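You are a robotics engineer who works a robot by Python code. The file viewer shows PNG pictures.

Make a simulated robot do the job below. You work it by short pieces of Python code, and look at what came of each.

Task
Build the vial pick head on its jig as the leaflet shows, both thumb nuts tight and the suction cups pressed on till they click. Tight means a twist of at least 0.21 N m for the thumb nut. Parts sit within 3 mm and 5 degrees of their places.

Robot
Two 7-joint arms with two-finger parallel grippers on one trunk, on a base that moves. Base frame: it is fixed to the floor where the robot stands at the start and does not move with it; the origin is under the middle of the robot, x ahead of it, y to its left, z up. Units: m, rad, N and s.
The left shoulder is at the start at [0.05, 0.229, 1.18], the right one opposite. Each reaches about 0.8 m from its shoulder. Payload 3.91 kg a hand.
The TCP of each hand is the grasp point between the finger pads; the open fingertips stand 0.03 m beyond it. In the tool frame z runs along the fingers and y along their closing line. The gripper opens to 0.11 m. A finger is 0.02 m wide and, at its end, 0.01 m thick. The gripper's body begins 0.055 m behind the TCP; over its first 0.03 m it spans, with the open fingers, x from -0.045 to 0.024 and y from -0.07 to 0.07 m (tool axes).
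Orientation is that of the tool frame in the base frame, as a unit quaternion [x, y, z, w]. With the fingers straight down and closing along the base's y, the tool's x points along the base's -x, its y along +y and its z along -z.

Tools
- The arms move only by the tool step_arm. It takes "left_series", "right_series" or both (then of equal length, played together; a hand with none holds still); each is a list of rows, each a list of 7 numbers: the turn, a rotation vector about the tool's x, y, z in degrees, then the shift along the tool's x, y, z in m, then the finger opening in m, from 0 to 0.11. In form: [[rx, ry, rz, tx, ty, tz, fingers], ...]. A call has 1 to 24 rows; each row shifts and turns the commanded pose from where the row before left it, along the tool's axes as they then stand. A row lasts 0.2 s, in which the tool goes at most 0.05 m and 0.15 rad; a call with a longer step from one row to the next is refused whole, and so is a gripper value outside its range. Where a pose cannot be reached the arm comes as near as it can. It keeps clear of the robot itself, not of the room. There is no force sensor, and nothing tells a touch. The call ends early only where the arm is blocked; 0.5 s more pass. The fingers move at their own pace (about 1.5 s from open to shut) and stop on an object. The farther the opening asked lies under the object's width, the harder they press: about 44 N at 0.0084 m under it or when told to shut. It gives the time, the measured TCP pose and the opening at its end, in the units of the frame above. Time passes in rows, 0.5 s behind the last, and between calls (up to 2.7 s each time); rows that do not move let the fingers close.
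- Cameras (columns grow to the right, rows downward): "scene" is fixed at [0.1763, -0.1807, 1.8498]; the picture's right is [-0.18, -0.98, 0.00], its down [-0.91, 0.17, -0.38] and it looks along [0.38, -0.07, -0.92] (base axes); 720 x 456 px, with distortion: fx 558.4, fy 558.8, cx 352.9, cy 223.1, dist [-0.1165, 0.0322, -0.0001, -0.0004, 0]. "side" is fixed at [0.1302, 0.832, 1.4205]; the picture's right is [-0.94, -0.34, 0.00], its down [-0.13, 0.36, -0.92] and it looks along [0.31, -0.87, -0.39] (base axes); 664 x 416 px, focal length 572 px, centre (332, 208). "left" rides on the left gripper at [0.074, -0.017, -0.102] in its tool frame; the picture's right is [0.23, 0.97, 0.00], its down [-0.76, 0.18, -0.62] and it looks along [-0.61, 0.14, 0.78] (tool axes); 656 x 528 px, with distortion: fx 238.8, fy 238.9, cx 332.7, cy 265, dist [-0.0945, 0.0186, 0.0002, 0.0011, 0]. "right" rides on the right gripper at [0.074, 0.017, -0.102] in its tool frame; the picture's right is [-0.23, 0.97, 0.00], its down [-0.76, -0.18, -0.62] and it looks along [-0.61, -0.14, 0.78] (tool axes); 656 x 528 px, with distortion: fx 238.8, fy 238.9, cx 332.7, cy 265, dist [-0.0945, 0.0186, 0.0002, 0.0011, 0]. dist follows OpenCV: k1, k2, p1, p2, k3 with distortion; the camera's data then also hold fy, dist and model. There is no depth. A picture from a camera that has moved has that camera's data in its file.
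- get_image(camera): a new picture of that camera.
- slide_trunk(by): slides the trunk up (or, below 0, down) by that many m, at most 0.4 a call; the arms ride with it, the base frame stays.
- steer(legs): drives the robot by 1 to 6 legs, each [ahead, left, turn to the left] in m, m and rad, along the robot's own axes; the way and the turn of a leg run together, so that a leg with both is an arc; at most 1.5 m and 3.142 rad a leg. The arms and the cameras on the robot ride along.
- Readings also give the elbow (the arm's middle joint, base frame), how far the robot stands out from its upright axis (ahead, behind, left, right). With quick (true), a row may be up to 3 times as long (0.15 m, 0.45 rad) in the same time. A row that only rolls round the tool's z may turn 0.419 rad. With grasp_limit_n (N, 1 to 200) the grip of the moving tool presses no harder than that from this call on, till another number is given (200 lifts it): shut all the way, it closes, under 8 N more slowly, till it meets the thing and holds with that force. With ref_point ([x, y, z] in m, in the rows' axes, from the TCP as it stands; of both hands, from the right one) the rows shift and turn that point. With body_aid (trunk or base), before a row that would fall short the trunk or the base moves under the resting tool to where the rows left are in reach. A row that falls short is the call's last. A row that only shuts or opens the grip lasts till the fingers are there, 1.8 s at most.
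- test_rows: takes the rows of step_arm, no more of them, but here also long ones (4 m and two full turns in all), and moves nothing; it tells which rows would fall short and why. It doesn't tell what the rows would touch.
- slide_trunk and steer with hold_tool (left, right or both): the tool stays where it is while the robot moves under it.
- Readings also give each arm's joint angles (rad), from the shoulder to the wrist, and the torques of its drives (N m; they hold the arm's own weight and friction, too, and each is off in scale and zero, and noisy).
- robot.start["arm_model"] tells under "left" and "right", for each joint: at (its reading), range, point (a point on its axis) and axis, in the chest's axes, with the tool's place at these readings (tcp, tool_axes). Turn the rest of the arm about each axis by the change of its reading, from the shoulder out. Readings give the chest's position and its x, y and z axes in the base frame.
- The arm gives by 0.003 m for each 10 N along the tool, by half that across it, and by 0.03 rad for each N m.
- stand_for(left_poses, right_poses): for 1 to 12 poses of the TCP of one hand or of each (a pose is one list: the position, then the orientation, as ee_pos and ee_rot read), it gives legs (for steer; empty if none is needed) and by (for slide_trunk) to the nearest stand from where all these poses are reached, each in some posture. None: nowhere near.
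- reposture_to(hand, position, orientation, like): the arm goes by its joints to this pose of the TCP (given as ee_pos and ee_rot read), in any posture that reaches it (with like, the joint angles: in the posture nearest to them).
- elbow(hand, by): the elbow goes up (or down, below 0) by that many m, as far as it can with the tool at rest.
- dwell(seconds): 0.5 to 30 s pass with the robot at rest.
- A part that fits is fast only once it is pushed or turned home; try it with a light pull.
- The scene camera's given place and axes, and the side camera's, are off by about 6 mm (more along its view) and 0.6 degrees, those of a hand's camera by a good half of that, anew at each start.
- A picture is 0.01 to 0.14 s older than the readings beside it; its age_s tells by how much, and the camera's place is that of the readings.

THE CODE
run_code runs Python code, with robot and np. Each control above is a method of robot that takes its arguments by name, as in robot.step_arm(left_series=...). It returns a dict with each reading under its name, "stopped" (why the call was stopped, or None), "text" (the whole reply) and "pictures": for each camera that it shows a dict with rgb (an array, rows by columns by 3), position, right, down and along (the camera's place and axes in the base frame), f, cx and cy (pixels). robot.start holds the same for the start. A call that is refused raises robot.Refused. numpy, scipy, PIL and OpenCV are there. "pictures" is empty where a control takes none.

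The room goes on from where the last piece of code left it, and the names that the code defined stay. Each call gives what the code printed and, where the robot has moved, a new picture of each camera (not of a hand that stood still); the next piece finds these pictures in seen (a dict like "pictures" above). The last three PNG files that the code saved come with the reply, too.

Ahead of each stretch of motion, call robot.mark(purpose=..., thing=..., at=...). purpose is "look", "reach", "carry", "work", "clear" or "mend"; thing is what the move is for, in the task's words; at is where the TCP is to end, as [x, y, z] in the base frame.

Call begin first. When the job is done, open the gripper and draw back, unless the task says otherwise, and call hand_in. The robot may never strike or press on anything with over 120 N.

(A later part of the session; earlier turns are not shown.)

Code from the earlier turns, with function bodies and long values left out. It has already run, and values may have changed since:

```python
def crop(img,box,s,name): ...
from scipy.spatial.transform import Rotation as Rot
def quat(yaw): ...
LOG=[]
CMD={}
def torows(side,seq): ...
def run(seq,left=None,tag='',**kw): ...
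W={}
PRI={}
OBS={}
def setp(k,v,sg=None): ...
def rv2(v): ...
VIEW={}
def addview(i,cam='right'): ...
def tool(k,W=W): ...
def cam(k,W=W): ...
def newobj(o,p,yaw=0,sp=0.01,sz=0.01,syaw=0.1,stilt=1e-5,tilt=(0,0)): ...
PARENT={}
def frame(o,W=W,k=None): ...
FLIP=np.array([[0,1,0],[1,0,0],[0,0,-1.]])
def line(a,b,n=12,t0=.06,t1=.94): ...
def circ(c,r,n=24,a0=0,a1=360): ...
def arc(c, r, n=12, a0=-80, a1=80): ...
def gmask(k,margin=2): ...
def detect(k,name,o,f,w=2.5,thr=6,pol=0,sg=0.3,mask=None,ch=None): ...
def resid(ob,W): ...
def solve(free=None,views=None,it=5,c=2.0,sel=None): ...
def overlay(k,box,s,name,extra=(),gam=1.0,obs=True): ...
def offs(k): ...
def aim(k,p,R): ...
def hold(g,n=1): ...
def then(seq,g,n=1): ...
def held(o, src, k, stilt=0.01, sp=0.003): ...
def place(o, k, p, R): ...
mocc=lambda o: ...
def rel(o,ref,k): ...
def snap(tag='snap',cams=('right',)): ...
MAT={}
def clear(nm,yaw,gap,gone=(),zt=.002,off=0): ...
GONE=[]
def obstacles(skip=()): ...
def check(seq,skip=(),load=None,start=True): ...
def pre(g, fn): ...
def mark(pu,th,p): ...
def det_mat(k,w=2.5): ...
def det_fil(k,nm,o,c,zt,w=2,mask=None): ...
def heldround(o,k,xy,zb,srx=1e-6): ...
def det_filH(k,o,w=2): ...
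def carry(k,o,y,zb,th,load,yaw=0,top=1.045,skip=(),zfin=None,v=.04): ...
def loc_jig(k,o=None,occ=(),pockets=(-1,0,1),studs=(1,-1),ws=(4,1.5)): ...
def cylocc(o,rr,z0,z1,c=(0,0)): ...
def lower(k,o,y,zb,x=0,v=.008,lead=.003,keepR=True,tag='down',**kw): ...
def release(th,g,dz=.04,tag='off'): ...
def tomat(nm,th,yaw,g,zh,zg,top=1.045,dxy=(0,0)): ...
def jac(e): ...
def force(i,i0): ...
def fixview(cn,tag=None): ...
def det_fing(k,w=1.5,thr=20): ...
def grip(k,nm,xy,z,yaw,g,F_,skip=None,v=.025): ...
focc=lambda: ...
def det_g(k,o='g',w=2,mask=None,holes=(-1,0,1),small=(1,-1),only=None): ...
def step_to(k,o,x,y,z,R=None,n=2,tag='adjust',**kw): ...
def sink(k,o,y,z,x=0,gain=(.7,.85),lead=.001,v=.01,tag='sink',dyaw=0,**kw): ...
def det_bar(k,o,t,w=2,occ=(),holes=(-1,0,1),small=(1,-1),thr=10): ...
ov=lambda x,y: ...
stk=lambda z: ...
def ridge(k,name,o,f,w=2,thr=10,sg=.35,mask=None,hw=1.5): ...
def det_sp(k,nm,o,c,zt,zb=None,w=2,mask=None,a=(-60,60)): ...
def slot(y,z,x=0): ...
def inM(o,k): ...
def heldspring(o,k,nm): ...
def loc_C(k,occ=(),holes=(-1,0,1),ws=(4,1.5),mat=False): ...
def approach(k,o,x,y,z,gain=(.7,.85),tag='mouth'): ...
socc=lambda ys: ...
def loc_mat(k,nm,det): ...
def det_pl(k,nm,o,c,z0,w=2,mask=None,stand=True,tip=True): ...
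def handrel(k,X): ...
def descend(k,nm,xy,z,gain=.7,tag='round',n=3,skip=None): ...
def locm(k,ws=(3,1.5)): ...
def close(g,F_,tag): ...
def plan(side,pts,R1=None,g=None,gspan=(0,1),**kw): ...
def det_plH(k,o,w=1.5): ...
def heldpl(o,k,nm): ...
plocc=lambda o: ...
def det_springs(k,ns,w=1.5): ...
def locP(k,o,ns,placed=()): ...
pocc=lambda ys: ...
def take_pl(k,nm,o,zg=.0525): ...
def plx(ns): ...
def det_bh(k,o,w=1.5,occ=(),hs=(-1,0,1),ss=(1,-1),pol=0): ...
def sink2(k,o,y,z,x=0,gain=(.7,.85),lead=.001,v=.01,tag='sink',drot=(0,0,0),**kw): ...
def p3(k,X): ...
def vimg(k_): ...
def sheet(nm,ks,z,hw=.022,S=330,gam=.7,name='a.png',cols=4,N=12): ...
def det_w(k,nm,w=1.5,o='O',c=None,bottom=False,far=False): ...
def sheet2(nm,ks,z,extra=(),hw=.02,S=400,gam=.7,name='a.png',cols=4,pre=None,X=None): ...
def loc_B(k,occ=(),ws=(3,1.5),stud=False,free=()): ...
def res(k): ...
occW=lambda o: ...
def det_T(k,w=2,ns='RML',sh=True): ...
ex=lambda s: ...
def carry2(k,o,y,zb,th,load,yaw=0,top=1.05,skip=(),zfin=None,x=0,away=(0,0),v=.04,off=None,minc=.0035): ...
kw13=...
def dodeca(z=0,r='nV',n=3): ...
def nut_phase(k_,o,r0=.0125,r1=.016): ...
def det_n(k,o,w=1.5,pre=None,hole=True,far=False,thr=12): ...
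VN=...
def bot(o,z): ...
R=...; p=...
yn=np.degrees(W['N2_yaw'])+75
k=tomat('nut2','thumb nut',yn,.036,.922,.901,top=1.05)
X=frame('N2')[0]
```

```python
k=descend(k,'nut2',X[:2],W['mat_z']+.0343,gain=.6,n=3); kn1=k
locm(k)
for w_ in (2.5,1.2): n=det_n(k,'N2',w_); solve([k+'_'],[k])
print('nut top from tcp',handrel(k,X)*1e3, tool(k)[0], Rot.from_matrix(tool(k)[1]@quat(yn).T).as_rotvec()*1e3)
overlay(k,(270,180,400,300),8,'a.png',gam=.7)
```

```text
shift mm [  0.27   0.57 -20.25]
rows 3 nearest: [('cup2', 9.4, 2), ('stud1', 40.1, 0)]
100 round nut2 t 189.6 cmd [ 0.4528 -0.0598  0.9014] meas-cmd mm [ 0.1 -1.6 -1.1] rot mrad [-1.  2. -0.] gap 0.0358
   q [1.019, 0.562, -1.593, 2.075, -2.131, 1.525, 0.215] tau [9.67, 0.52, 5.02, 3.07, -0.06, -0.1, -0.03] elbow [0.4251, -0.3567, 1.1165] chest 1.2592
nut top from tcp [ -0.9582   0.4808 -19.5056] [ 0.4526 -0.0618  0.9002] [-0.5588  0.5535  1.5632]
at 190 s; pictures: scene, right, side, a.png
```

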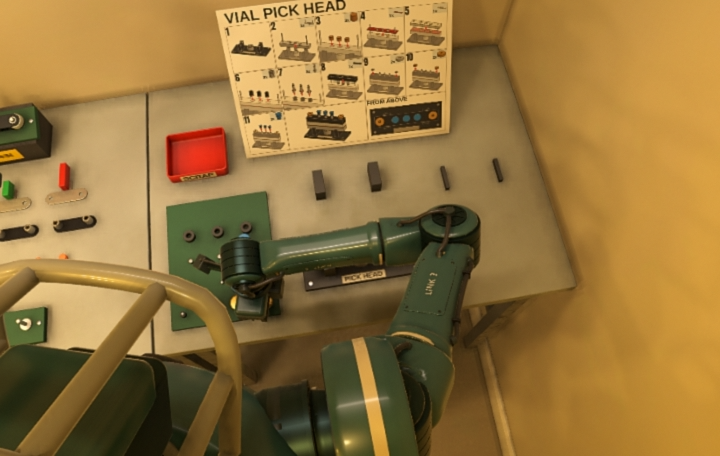

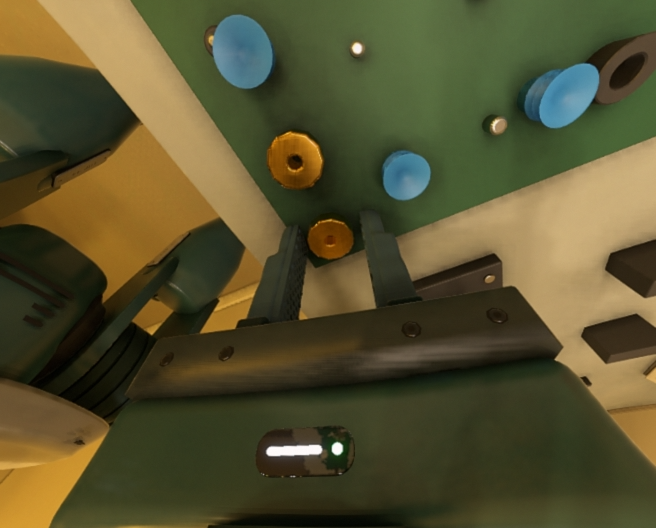

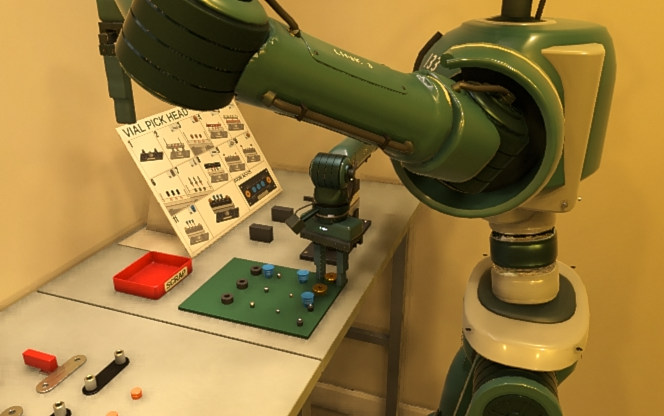

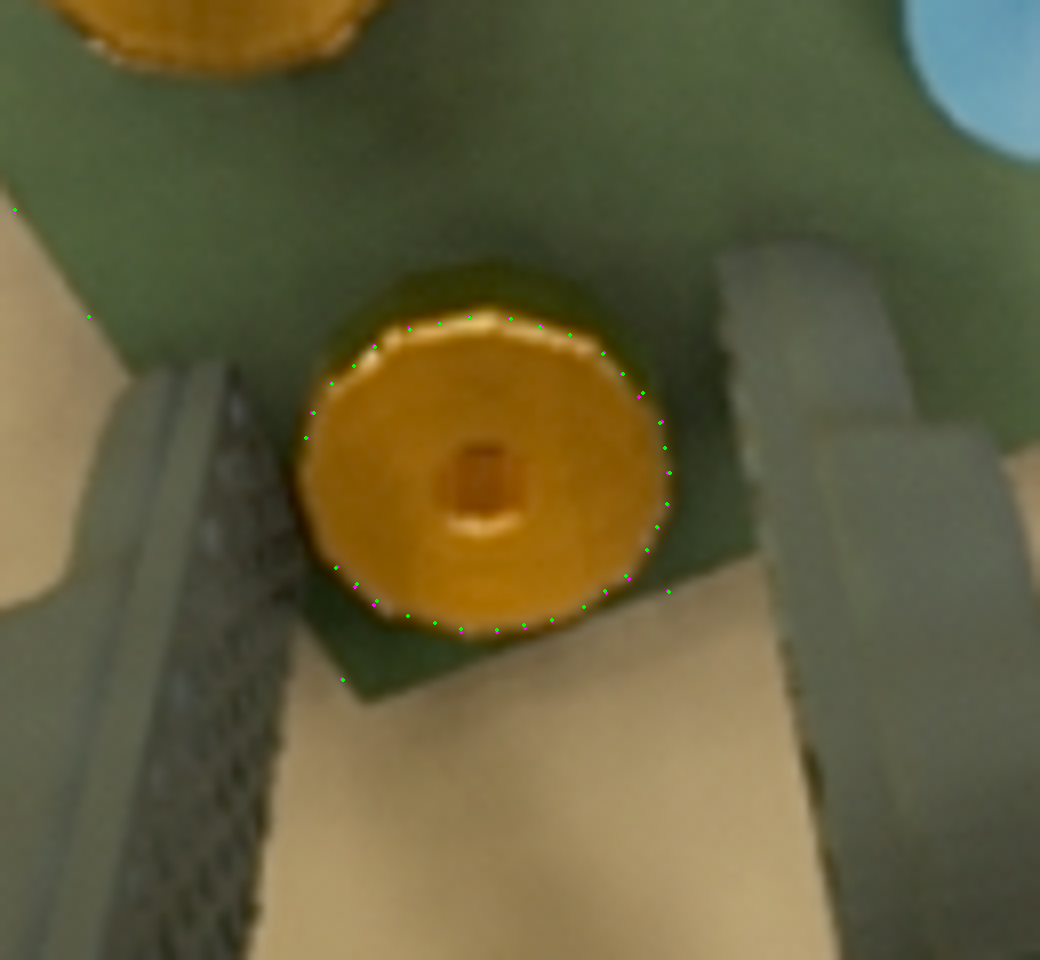

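```python
k=close(.018,15,'grip nut2'); kn2=k
locm(k)
heldround('n2H',k,X[:2],W['N2_z'])
W['n2H_yaw']=np.radians(15); PRI['n2H_yaw']=(np.radians(15),.02)
for w_ in (2.5,1.2): det_n(k,'n2H',w_,pre='nh'); solve(['n2H_'],[k],sel=lambda kk:kk[1][:2]=='nh')
print({n_:round(W[n_]*1e3,2) for n_ in W if n_.startswith('n2H_')}); res(k)
overlay(k,(270,180,400,300),8,'a.png',gam=.7)
# plan the carry: arrive wound back so that the first turn is a long one
setp('nB',.0142,.0005)
def nutplan(k,o,s,yaw,ztop,off=(-.0015,-.0008,0)):
    p,_=slot(s*W['sY'],ztop); R=quat(yaw); pl=np.array([W[o+'_x'],W[o+'_y'],W[o+'_z']]); tp=p-R@FLIP@pl-np.array(off); p0=CMD['right'][0]
    return plan('right',[np.r_[p0[:2],1.035],np.r_[tp[:2],1.062],tp],R,rad=[.07,.04],rspan=(.1,.9),v=.04),tp
seq,tp=nutplan(k,'n2H',-1,191,W['sH']+.0142+.003); check(seq,load=(.0145,.0145,.034),skip=('nut2','stud-1'))
print(robot.test_rows(right_series=torows('right',seq))['text'].split('\n')[0],tp)
```

```text
101 grip nut2 t 190.8 cmd [ 0.4528 -0.0598  0.9014] meas-cmd mm [-0.  -1.7 -1.1] rot mrad [ 0.  3. -0.] gap 0.0267
   q [1.019, 0.562, -1.593, 2.075, -2.133, 1.525, 0.215] tau [9.71, 0.19, 4.91, 2.76, -0.03, -0.03, -0.01] elbow [0.4254, -0.3566, 1.1156] chest 1.2592
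seat before closing mm [ -1.12   0.39 -20.07]
{'n2H_x': np.float64(0.01), 'n2H_y': np.float64(0.6), 'n2H_z': np.float64(-19.87), 'n2H_yaw': np.float64(259.13), 'n2H_rx': 0.43, 'n2H_ry': 0.0}
[('ax-', 12, -0.0, 0.07), ('ay-', 17, -0.0, 0.06), ('nhe0', 2, -0.01, 0.0), ('nhe1', 3, 0.2, 0.1), ('nhe2', 3, 0.19, 0.07), ('nhe3', 3, 0.11, 0.27), ('nhe6', 1, 0.26, 0.0), ('nhe7', 3, 0.19, 0.13), ('nhe8', 3, 0.15, 0.11), ('nhe9', 3, 0.23, 0.24)]
rows 22 nearest: [('cup2', 13.1, 0), ('nut1', 16.7, 0), ('PL', 17.3, 13), ('PM', 19.5, 15)]
every row is in reach [ 0.5038 -0.3274  1.0306]
at 191 s; pictures: scene, right, side, a.png
```

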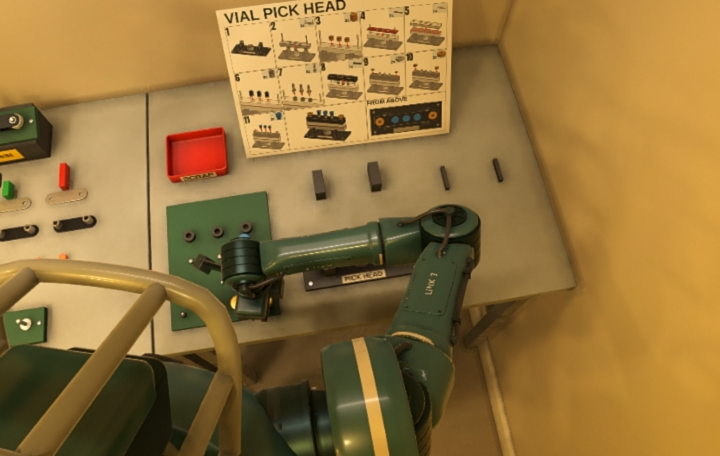

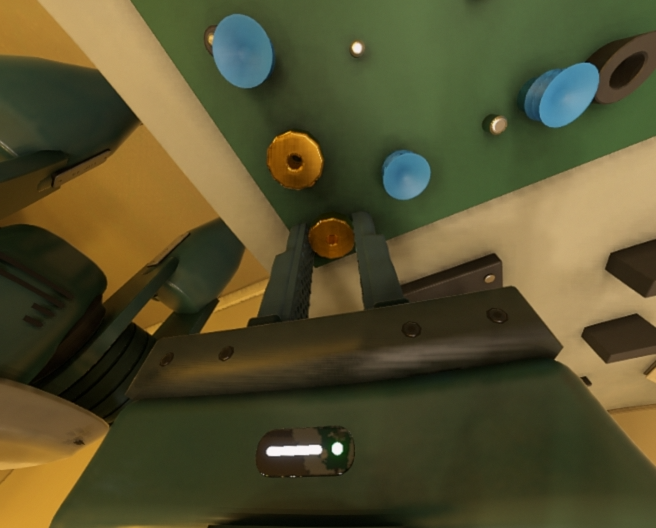

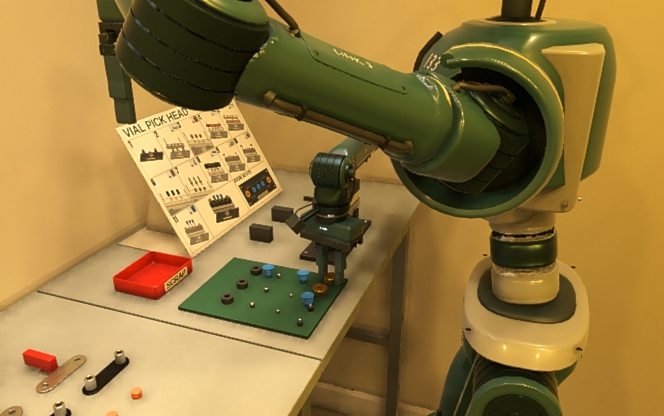

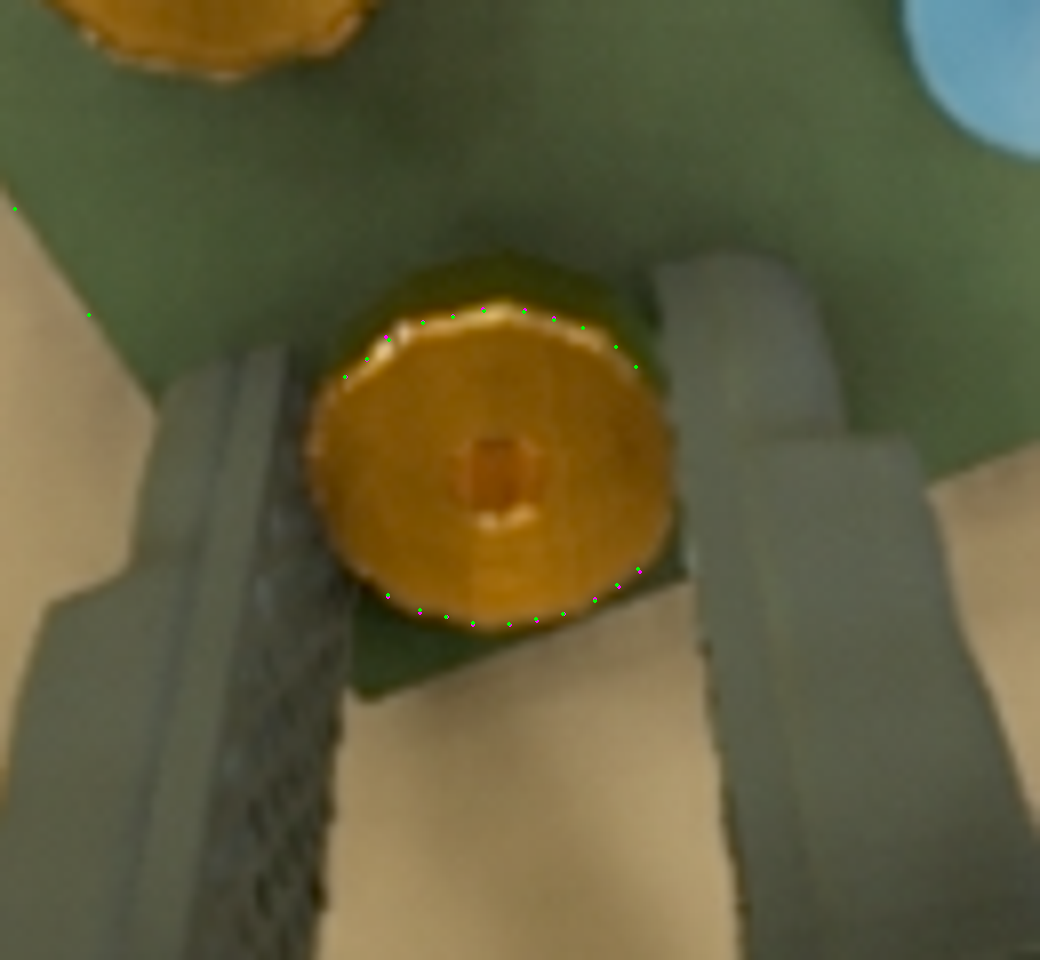

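```python
GONE.append('nut2')
mark('carry','thumb nut',tp+[0,0,-.006])
run(seq,tag='nut hover'); k=addview(len(LOG)-1); kn3=k
occN=lambda o:cylocc(o,.0155,-.0145,0)
loc_B(k,occN('n2H'))
for w_ in (2,1.2): det_n(k,'n2H',w_,pre='nh')
res(k); print(inM('n2H',k)*1e3, Rot.from_matrix(tool(k)[1]@quat(191).T).as_rotvec()*1e3)
overlay(k,(230,110,560,320),4,'a.png',gam=.7,extra=ex(-1)[1:]+[('M',circ(('WR_x','WR_y','WR_z'),'wR',28))])
crop(robot.get_image(camera='side')['pictures']['side']['rgb'],(320,150,380,210),14,'b.png')
```

```text
102 nut hover t 195.6 cmd [ 0.5038 -0.3274  1.0306] meas-cmd mm [-0.2 -0.4  1.3] rot mrad [ 0. -2.  0.] gap 0.0267
   q [1.264, 1.393, -1.372, 2.121, -1.672, 1.508, -2.608] tau [7.1, 1.97, 5.82, 0.44, -0.03, -0.04, -0.05] elbow [0.2636, -0.5103, 1.2416] chest 1.2598
[('jx-', 24, -0.05, 0.12), ('jy+', 4, -0.0, 0.06), ('jy-', 7, 0.06, 0.17), ('js-11', 10, 0.08, 0.15), ('js-1-1', 10, 0.06, 0.17), ('bx+', 16, -0.13, 0.06), ('bx-', 24, 0.15, 0.11), ('by+', 5, 0.14, 0.44), ('by-', 3, 0.12, 0.23), ('nhe0', 2, -0.22, 0.06), ('nhe1', 3, 0.14, 0.07), ('nhe2', 3, 0.17, 0.11), ('nhe6', 1, -0.22, 0.0), ('nhe7', 3, 0.05, 0.1), ('nhe8', 3, 0.06, 0.06), ('nhe9', 3, -0.09, 0.02)]
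[  0.1485 -82.5867  82.9181] [-1.8917 -4.099   2.5061]
at 196 s; pictures: scene, right, side, a.png, b.png
```

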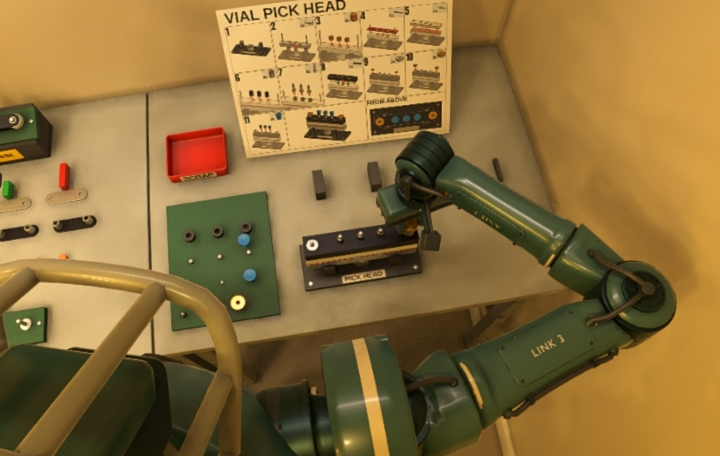

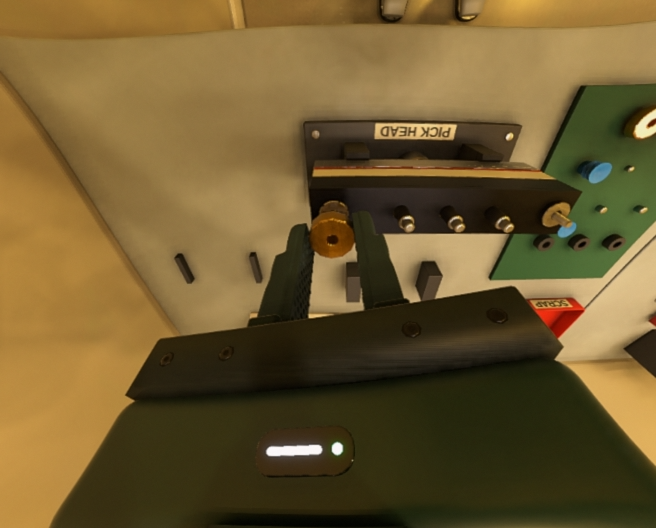

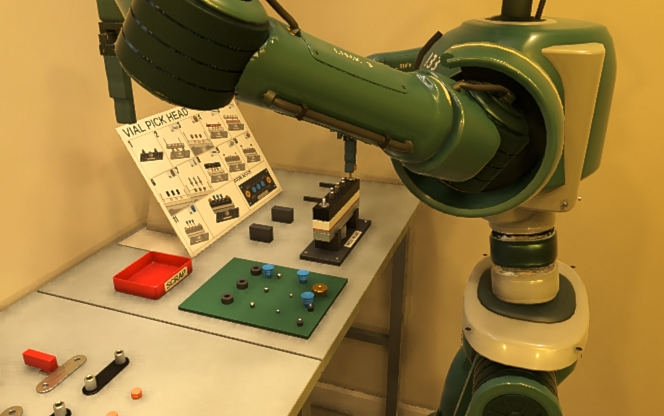

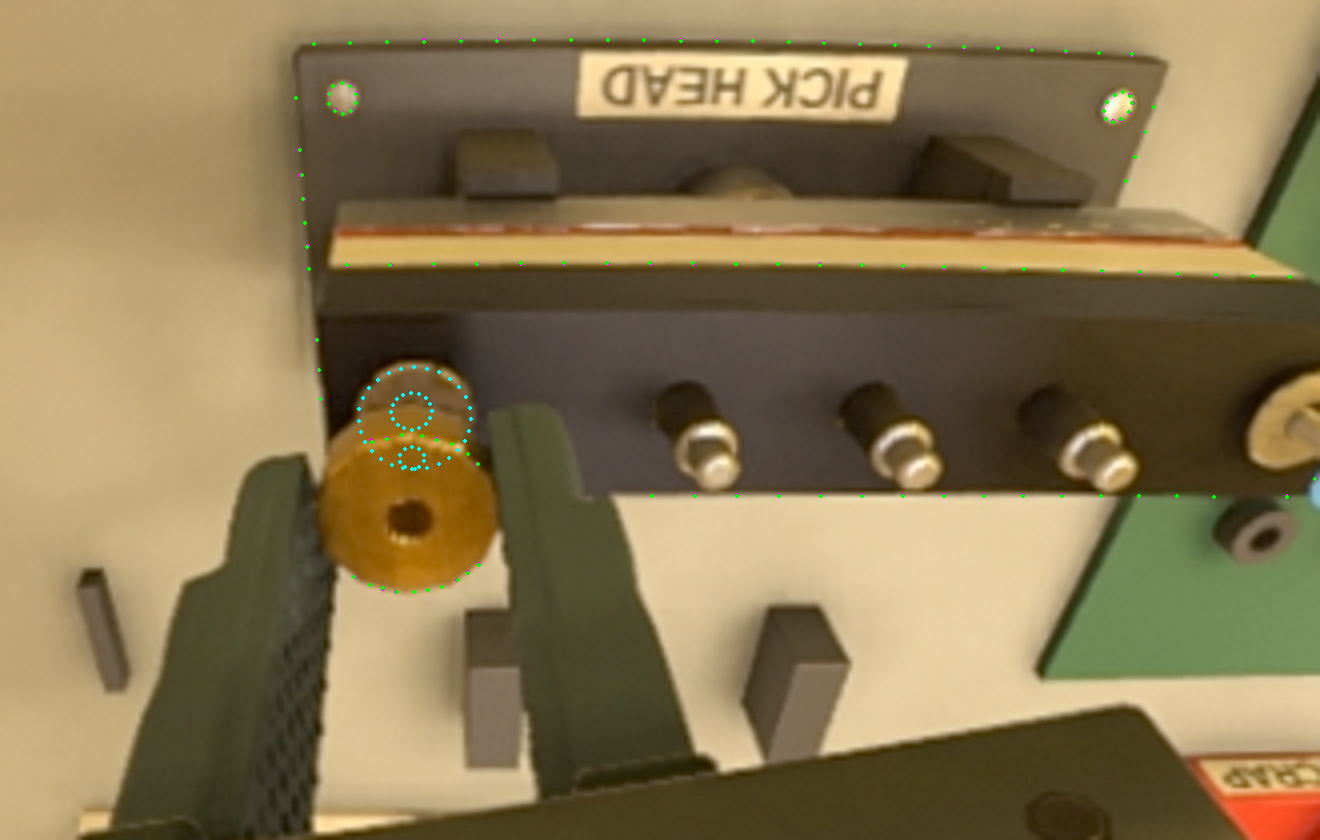

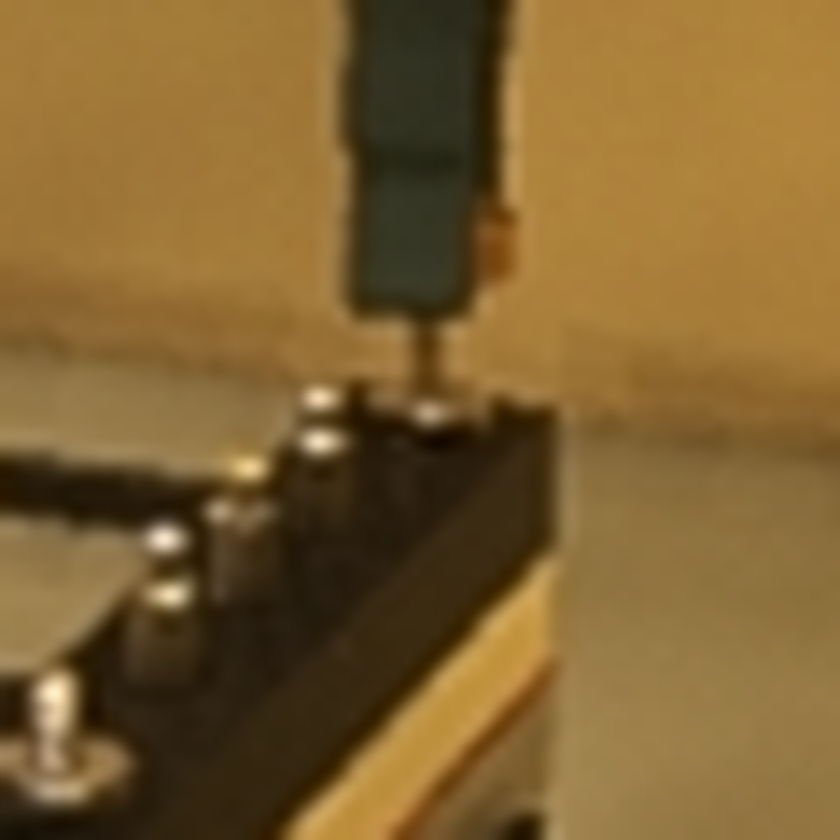

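```python
def nutstate(k,o,i0=None):
    if i0 is not None: force(int(k[5:]),i0)
    loc_B(k,occN(o))
    for w_ in (2,1.2): det_n(k,o,w_,pre='nh')
    rr=np.concatenate([resid(ob,W) for kk,ob in OBS.items() if kk[0]==k and kk[1][:2]=='nh']); print('held fit rms',rr.std().round(2),len(rr),'nut top in M',(inM(o,k)*1e3).round(2),'tilt',(Rot.from_matrix(tool(k)[1]@quat(np.degrees(np.arctan2(tool(k)[1][1,0],tool(k)[1][0,0]))).T).as_rotvec()*1e3).round(1))
k=sink2(k,'n2H',-W['sY'],.0765,x=0,gain=(.5,.8),v=.004,drot=(.001,.002,0)); kn4=k
nutstate(k,'n2H',102)
overlay(k,(280,170,400,280),8,'a.png',gam=.7,extra=ex(-1)[1:2]+[('M',circ(('WR_x','WR_y','WR_z'),'wR',28))])
```

```text
shift mm [-0.07  0.42 -6.42]
103 sink t 196.5 cmd [ 0.5037 -0.3269  1.0242] meas-cmd mm [-1.4 -2.   1.3] rot mrad [-1. -4.  0.] gap 0.0267
   q [1.251, 1.389, -1.379, 2.117, -1.684, 1.494, -2.606] tau [6.85, 2.25, 5.74, 0.4, -0.14, -0.07, 0.02] elbow [0.2657, -0.5131, 1.2418] chest 1.2598
force on tool N [-0.5  0.3  0.8] rest [-0.12  0.23  0.04  0.15 -0.01 -0.01  0.07] dtau7 0.07
held fit rms 0.15 18 nut top in M [  0.15 -82.58  77.34] tilt [-1.4 -3.4 -0. ]
at 197 s; pictures: scene, right, side, a.png
```

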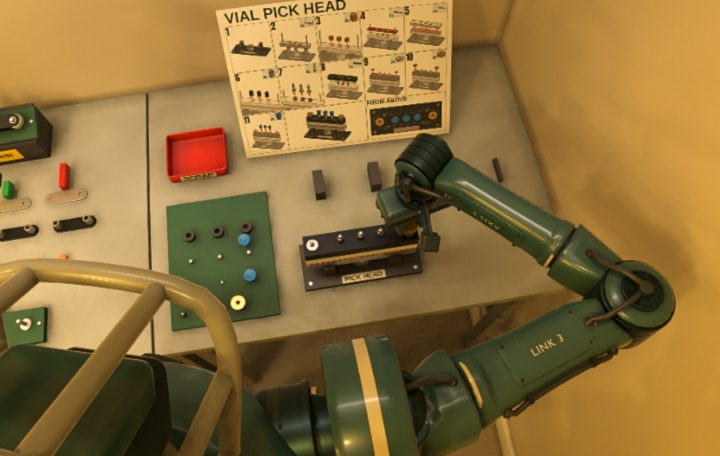

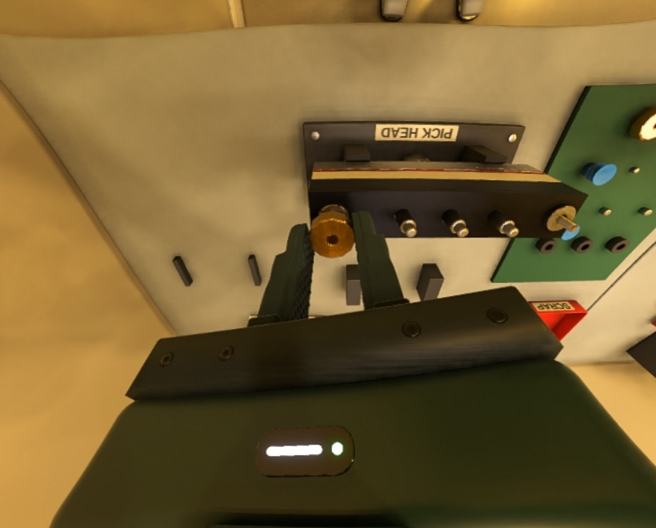

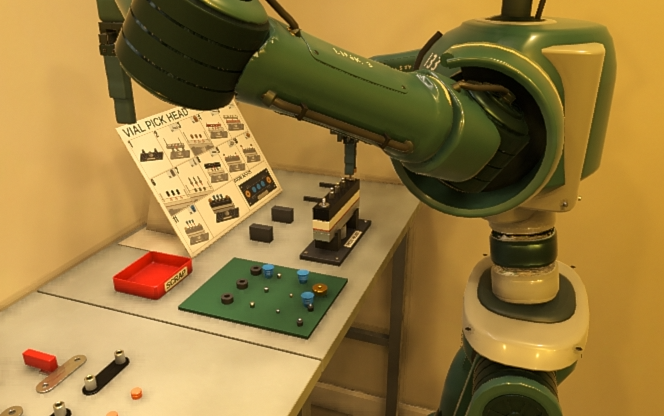

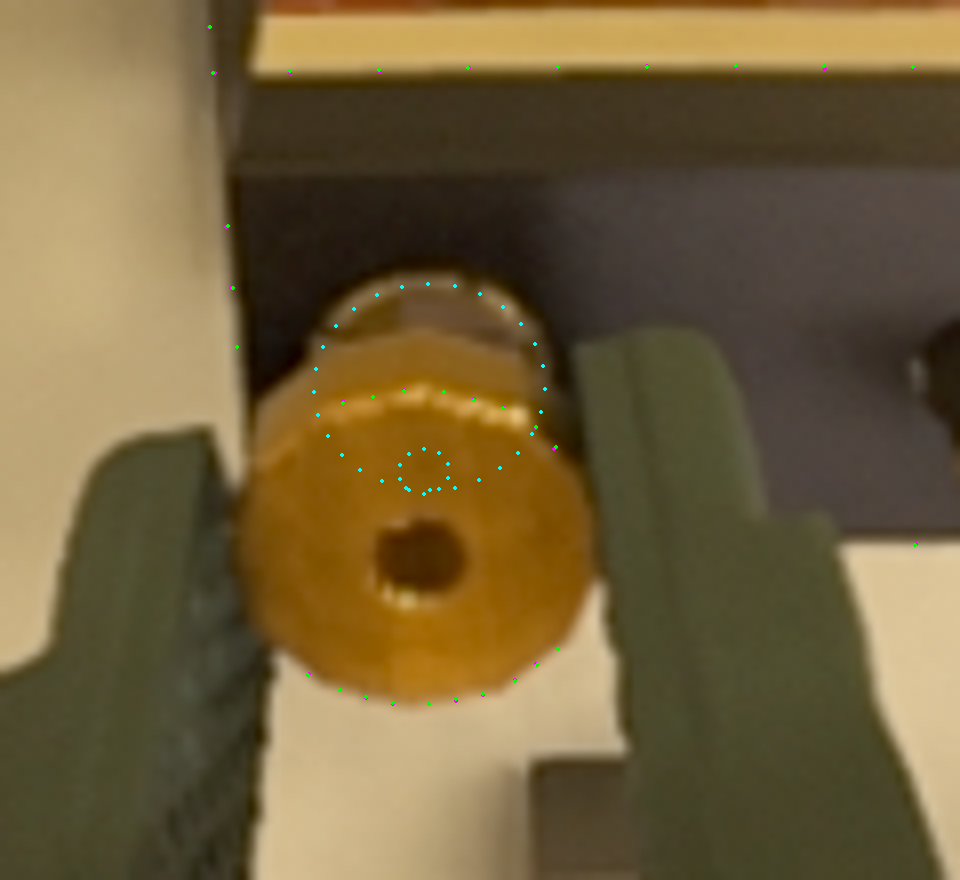

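```python
k=sink2(k,'n2H',-W['sY'],.0733,x=0,gain=(.5,.7),v=.003,lead=.002); kn5=k
nutstate(k,'n2H',102)
```

```text
shift mm [-0.07  0.36 -4.04]
104 sink t 197.3 cmd [ 0.5036 -0.3266  1.0202] meas-cmd mm [-1.3 -0.8  0.5] rot mrad [-1. -4.  0.] gap 0.0267
   q [1.243, 1.386, -1.384, 2.115, -1.693, 1.484, -2.602] tau [7.01, 2.21, 5.79, 0.39, -0.01, -0.06, -0.06] elbow [0.2671, -0.5125, 1.239] chest 1.2598
force on tool N [ 0.  -0.1  0.2] rest [-0.04  0.27  0.01 -0.06  0.01 -0.01 -0.01] dtau7 -0.01
held fit rms 0.14 18 nut top in M [  0.46 -82.09  73.01] tilt [-1.5 -4.4 -0. ]
at 197 s; pictures: scene, right, side
```

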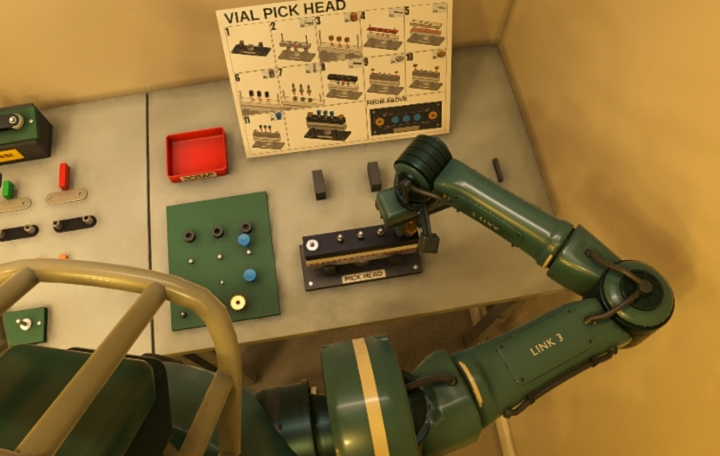

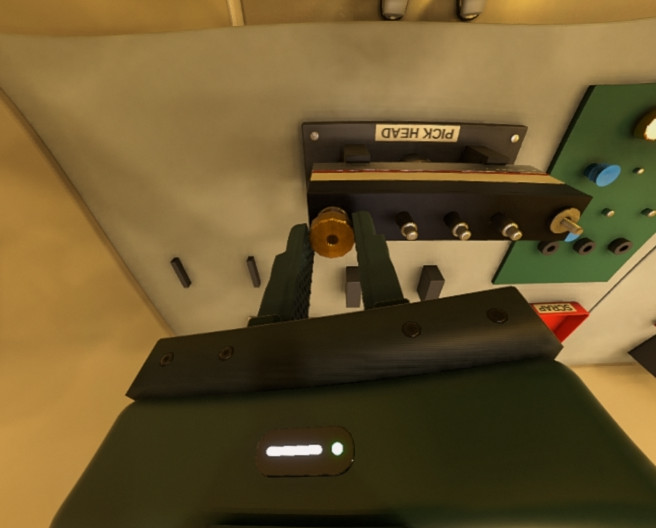

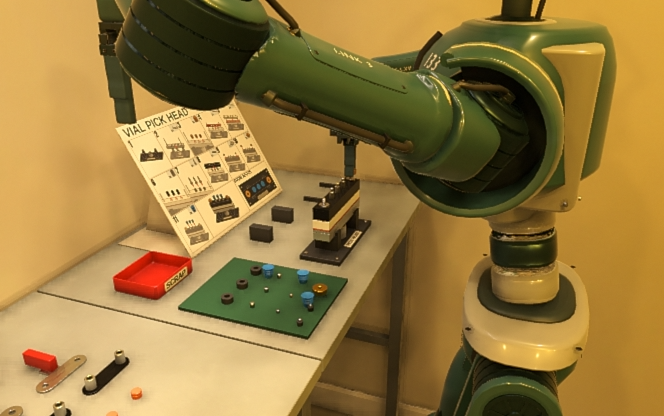

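```python
k=sink2(k,'n2H',-W['sY'],.0688,x=0,gain=(.5,.5),v=.003,lead=.002); kn6=k
nutstate(k,'n2H',102)
```

```text
shift mm [-0.23  0.02 -4.21]
105 sink t 198.0 cmd [ 0.5034 -0.3266  1.016 ] meas-cmd mm [-1.7 -1.3  1.8] rot mrad [-1. -4.  0.] gap 0.0264
   q [1.236, 1.386, -1.388, 2.115, -1.7, 1.477, -2.601] tau [5.99, 1.07, 5.37, 1.13, 0.08, -0.51, 0.06] elbow [0.2669, -0.5123, 1.2384] chest 1.2599
force on tool N [-1.3 -2.2  3.4] rest [-0.38  0.19  0.16  0.47 -0.03 -0.    0.11] dtau7 0.11
held fit rms 0.15 19 nut top in M [ -0.04 -81.99  70.04] tilt [-1.4 -3.4 -0. ]
at 198 s; pictures: scene, right, side
```

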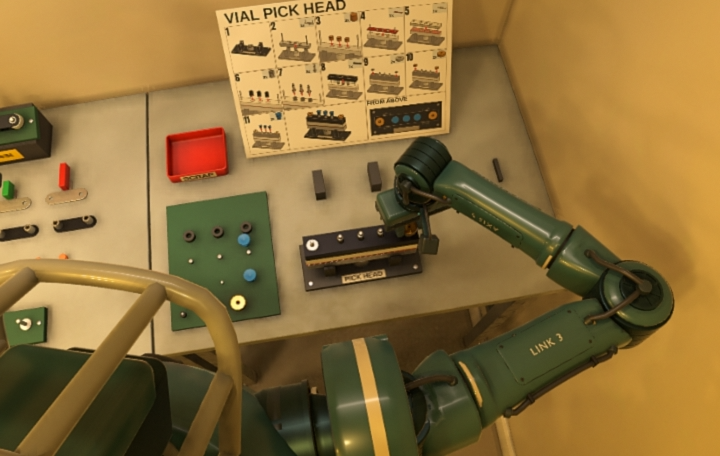

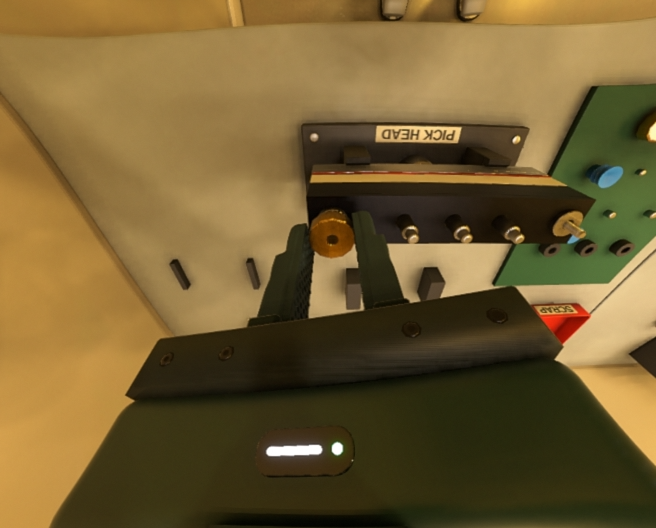

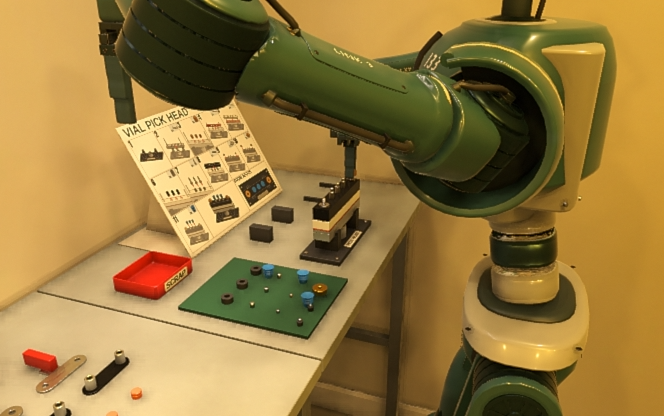

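```python
def twist(deg,dz=0,e=0,step=.40,g=None):
    p0,R0,g0=CMD['right']; a=np.radians(deg); g=g0 if g is None else g
    for N in range(1,40):
        kk=np.arange(N)+.5; ramp=min(1.3,N/2); sp=np.minimum(1,np.minimum(kk,N-kk)/ramp); u=np.cumsum(sp)/sp.sum()
        if sp.max()/sp.sum()*abs(a)<=step: break
    c=p0+R0@[e,0,0]; S=[]
    for t in u:
        R=R0@rv2([0,0,a*t]); S.append((c-R@[e,0,0]+R0[:,2]*dz*t,R,g))
    return S
mark('work','thumb nut',CMD['right'][0]+[0,0,-.004])
seq=twist(300,.0008,.0006); print(len(seq),robot.test_rows(right_series=torows('right',seq))['text'].split('\n')[0])
try:
    run(seq,tag='turn 1'); SH=True
except robot.Refused as e:
    print('refused',e); SH=False
if SH:
    k=addview(len(LOG)-1); kn7=k; nutstate(k,'n2H',104)
    overlay(k,(230,110,450,320),5,'a.png',gam=.7,extra=[('M',circ(('WR_x','WR_y','WR_z'),'wR',28))])
```

```text
15 every row is in reach
106 turn 1 t 201.4 cmd [ 0.503  -0.3261  1.0152] meas-cmd mm [-1.1 -0.7  2.4] rot mrad [ 2. -2.  1.] gap 0.0264
   q [1.206, 1.384, -1.36, 2.115, -1.703, 1.478, 2.635] tau [5.61, 1.33, 4.98, 0.57, 0.15, -0.43, 0.03] elbow [0.268, -0.5139, 1.2367] chest 1.2598
force on tool N [-0.9 -1.9  4.3] rest [-0.28  0.11  0.17 -0.01  0.   -0.    0.09] dtau7 0.09
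held fit rms 0.42 21 nut top in M [  0.36 -82.15  69.09] tilt [-0.5 -1.7 -0. ]
at 201 s; pictures: scene, right, side, a.png
```

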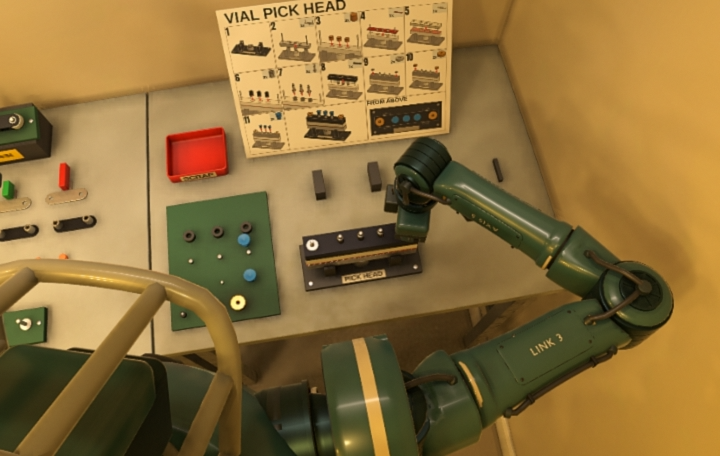

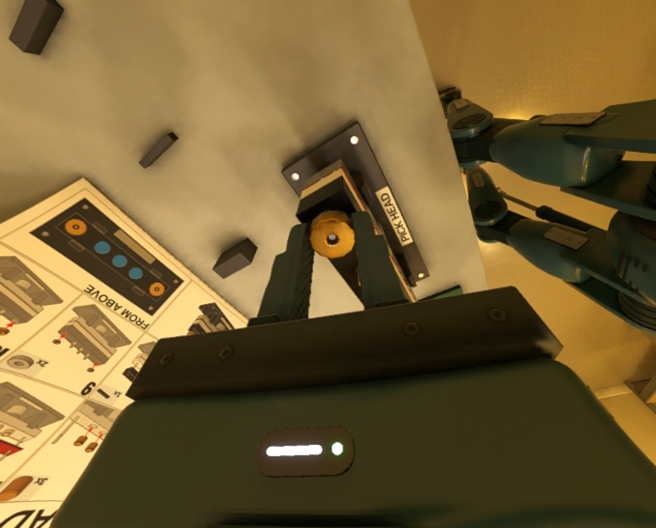

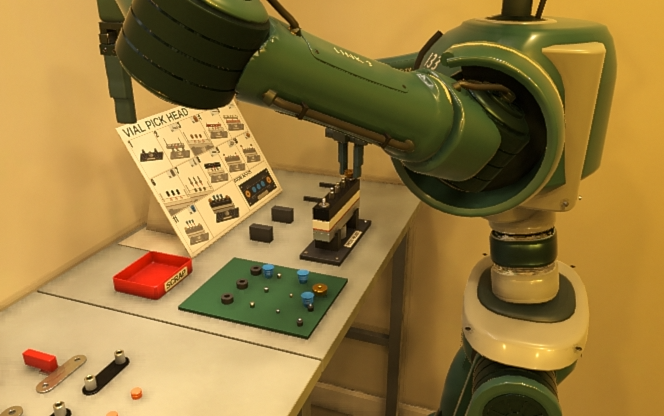

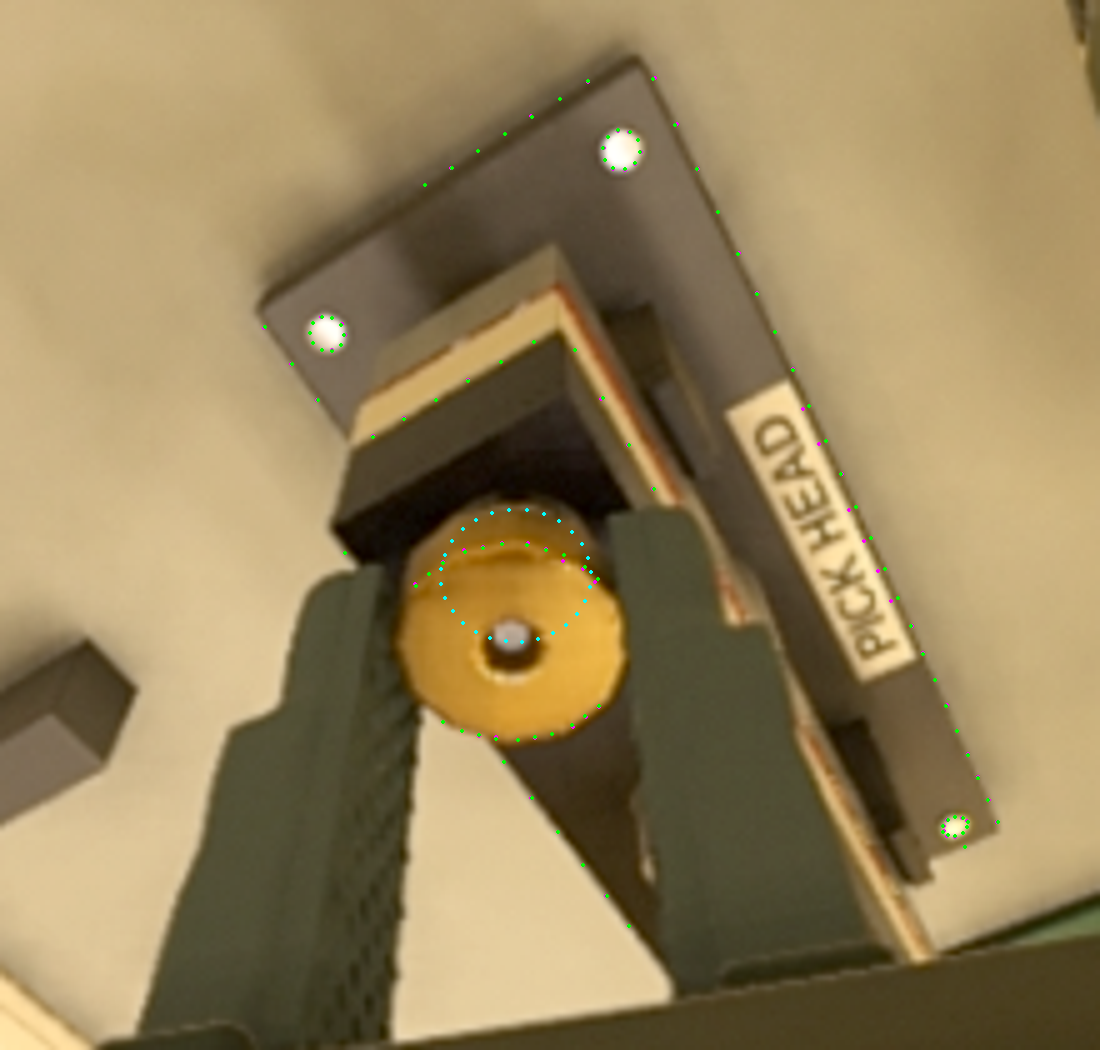

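```python
def windback(deg,shift=(0,0,0),g=.035):
    h=hold(g); sv=CMD['right']; CMD['right']=[sv[0],sv[1],g]; S=twist(-deg); CMD['right']=sv; sh=np.array(shift,float); n=len(S)
    return h+[(p+sh*(i+1)/n,R,g_) for i,(p,R,g_) in enumerate(S)]
def axis_in(k,z):
    p,R=tool(k); pm,Rm=slot(0,0); q=Rm.T@(p-pm); d=Rm.T@R[:,2]; return q+d*(z-q[2])/d[2], q[2]
def seenut(k,o,s,z,yaw=None):
    p,R=tool(k); ty=np.arctan2(R[1,0],R[0,0])-np.arctan2(frame('M')[1][1,0],frame('M')[1][0,0])+np.radians(15)
    PARENT[o]='M'; newobj(o,(0,s*W['sY'],z),ty if yaw is None else yaw,.0003,.002,.1)
    loc_B(k,cylocc(o,.0155,-.0145,0))
    for w_ in (2,1.2): n=det_n(k,o,w_,pre='nn'); solve([o+'_'],[k],sel=lambda kk:kk[1][:2]=='nn')
    rr=np.concatenate([resid(ob,W) for kk,ob in OBS.items() if kk[0]==k and kk[1][:2]=='nn']); a,zt=axis_in(k,W[o+'_z']-.005)
    print(o,'mm',[round(float(W[o+'_'+c])*1e3,2) for c in 'xyz'],'flats off pads deg',round(np.degrees(W[o+'_yaw']-ty),1),'rms',rr.std().round(2),n,'| tool axis off stud',((a[:2]-[0,s*W['sY']])*1e3).round(2),'tcp over top',round((zt-W[o+'_z'])*1e3,2))
    return a[:2]-[0,s*W['sY']],zt-W[o+'_z']
run(windback(300,(-.0004,-.0006,.0005)),tag='wind back'); k=addview(len(LOG)-1); kn8=k
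seenut(k,'NR',-1,.069)
overlay(k,(280,170,400,280),8,'a.png',gam=.7,extra=[('M',circ(('WR_x','WR_y','WR_z'),'wR',28))])
```

```text
107 wind back t 205.2 cmd [ 0.5026 -0.3267  1.0157] meas-cmd mm [-1.   0.1 -0.9] rot mrad [ 3. -2.  0.] gap 0.0345
   q [1.206, 1.384, -1.37, 2.112, -1.707, 1.468, -2.604] tau [6.69, 2.6, 5.9, 0.64, -0.02, 0.05, -0.06] elbow [0.2649, -0.5105, 1.2362] chest 1.2611
NR mm [0.2, -82.05, 68.95] flats off pads deg 0.4 rms 0.25 29 | tool axis off stud [0.34 0.84] tcp over top 18.11
at 205 s; pictures: scene, right, side, a.png
```

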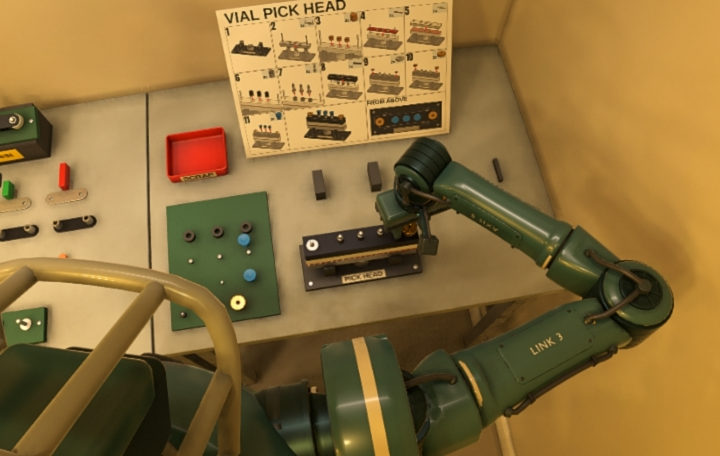

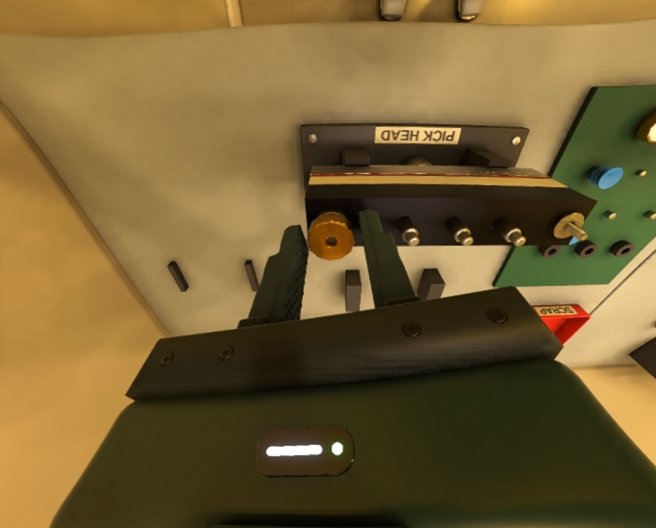

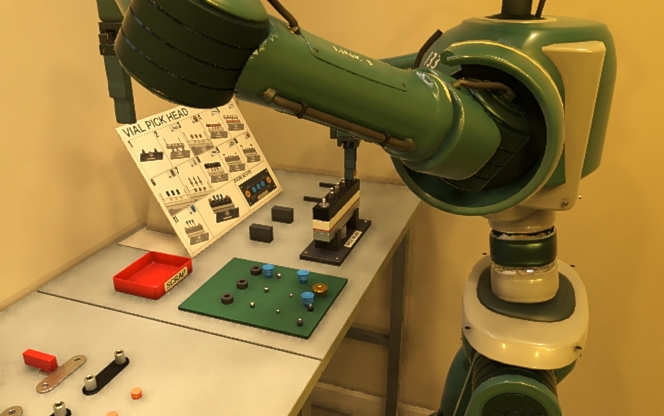

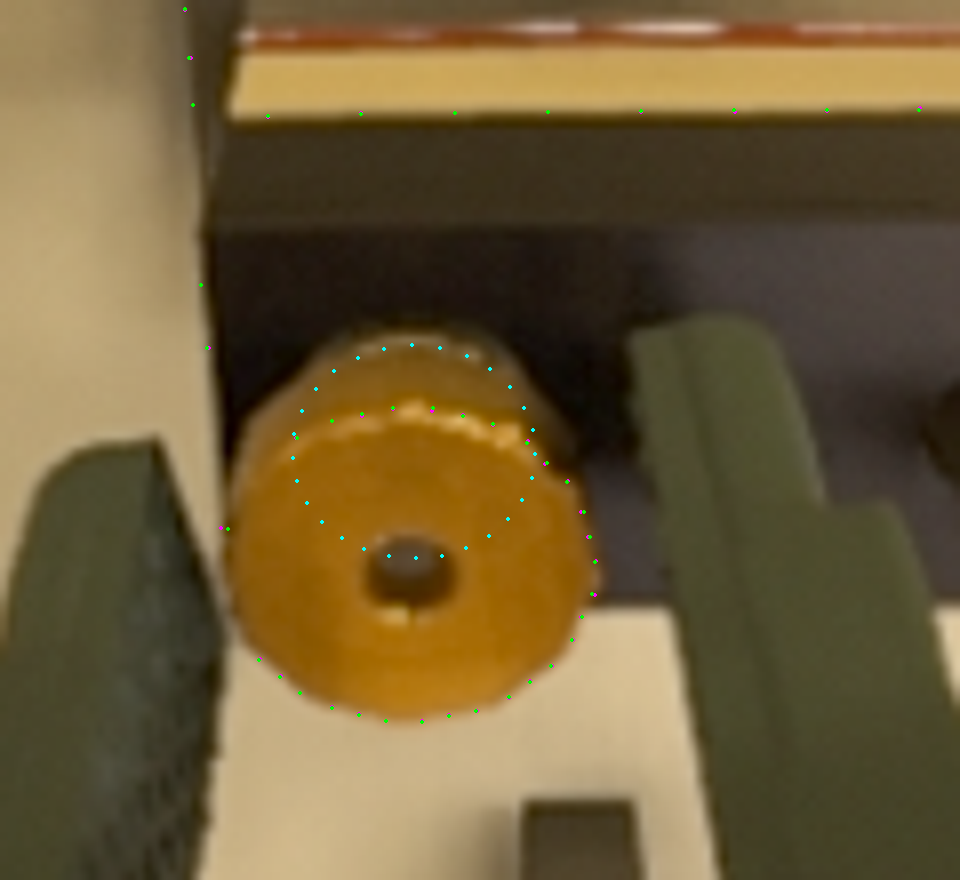

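```python
def stroke(deg,F,shift=(0,0,0),tag='turn',pitch=.001,g=.018):
    h=hold(g); sv=CMD['right']; CMD['right']=[sv[0],sv[1],g]; S=twist(deg,pitch*deg/360); CMD['right']=sv; sh=np.array(shift,float)
    run((h if sv[2]!=g else [])+[(p+sh*min(1,(i+1)/3),R,g_) for i,(p,R,g_) in enumerate(S)],tag=tag,grasp_limit_n=F); return addview(len(LOG)-1)
k=stroke(300,12,(-.0002,-.0006,0),'turn 2'); kn9=k
force(len(LOG)-1,107); seenut(k,'NR',-1,.068)
ks=[kw13,kn3,kn4,kn5,kn6,kn8]
for w_ in (2,1.2):
    for k_ in ks: detect(k_,'wlo','M',circ(('WL_x','WL_y','WR_z'),'wR',28),w_,mask=gmask(k_,1),thr=8,pol=1)
    solve(['WL_','WR_z'],sel=lambda kk:kk[1]=='wlo')
print(W['WL_x'],W['WL_y'],W['WR_z'],W['B_z'])
p,R=frame('M'); sheet2('wl',ks[:4],0,[('M',arc(('WL_x','WL_y','B_z'),.01,12))],X=p+R@[0,.082,.052],name='a.png',S=330)
```

```text
108 turn 2 t 209.5 cmd [ 0.5024 -0.3273  1.0148] meas-cmd mm [-1.4 -0.7 -0.7] rot mrad [ 0. -4. -2.] gap 0.0265
   q [1.206, 1.384, -1.37, 2.112, -1.707, 1.466, 2.634] tau [5.89, 2.8, 5.27, 0.78, -0.07, -0.19, 0.03] elbow [0.2703, -0.5135, 1.2382] chest 1.2615
force on tool N [-1.  -0.6  3. ] rest [-0.11  0.65 -0.02  0.28 -0.01 -0.03  0.09] dtau7 0.09
NR mm [0.26, -82.41, 68.64] flats off pads deg -0.3 rms 0.37 19 | tool axis off stud [0.49 0.36] tcp over top 17.54
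-0.0007057748033260085 0.08241210522265761 0.051867654086636246 0.047169887133902355
at 209 s; pictures: scene, right, side, a.png
```

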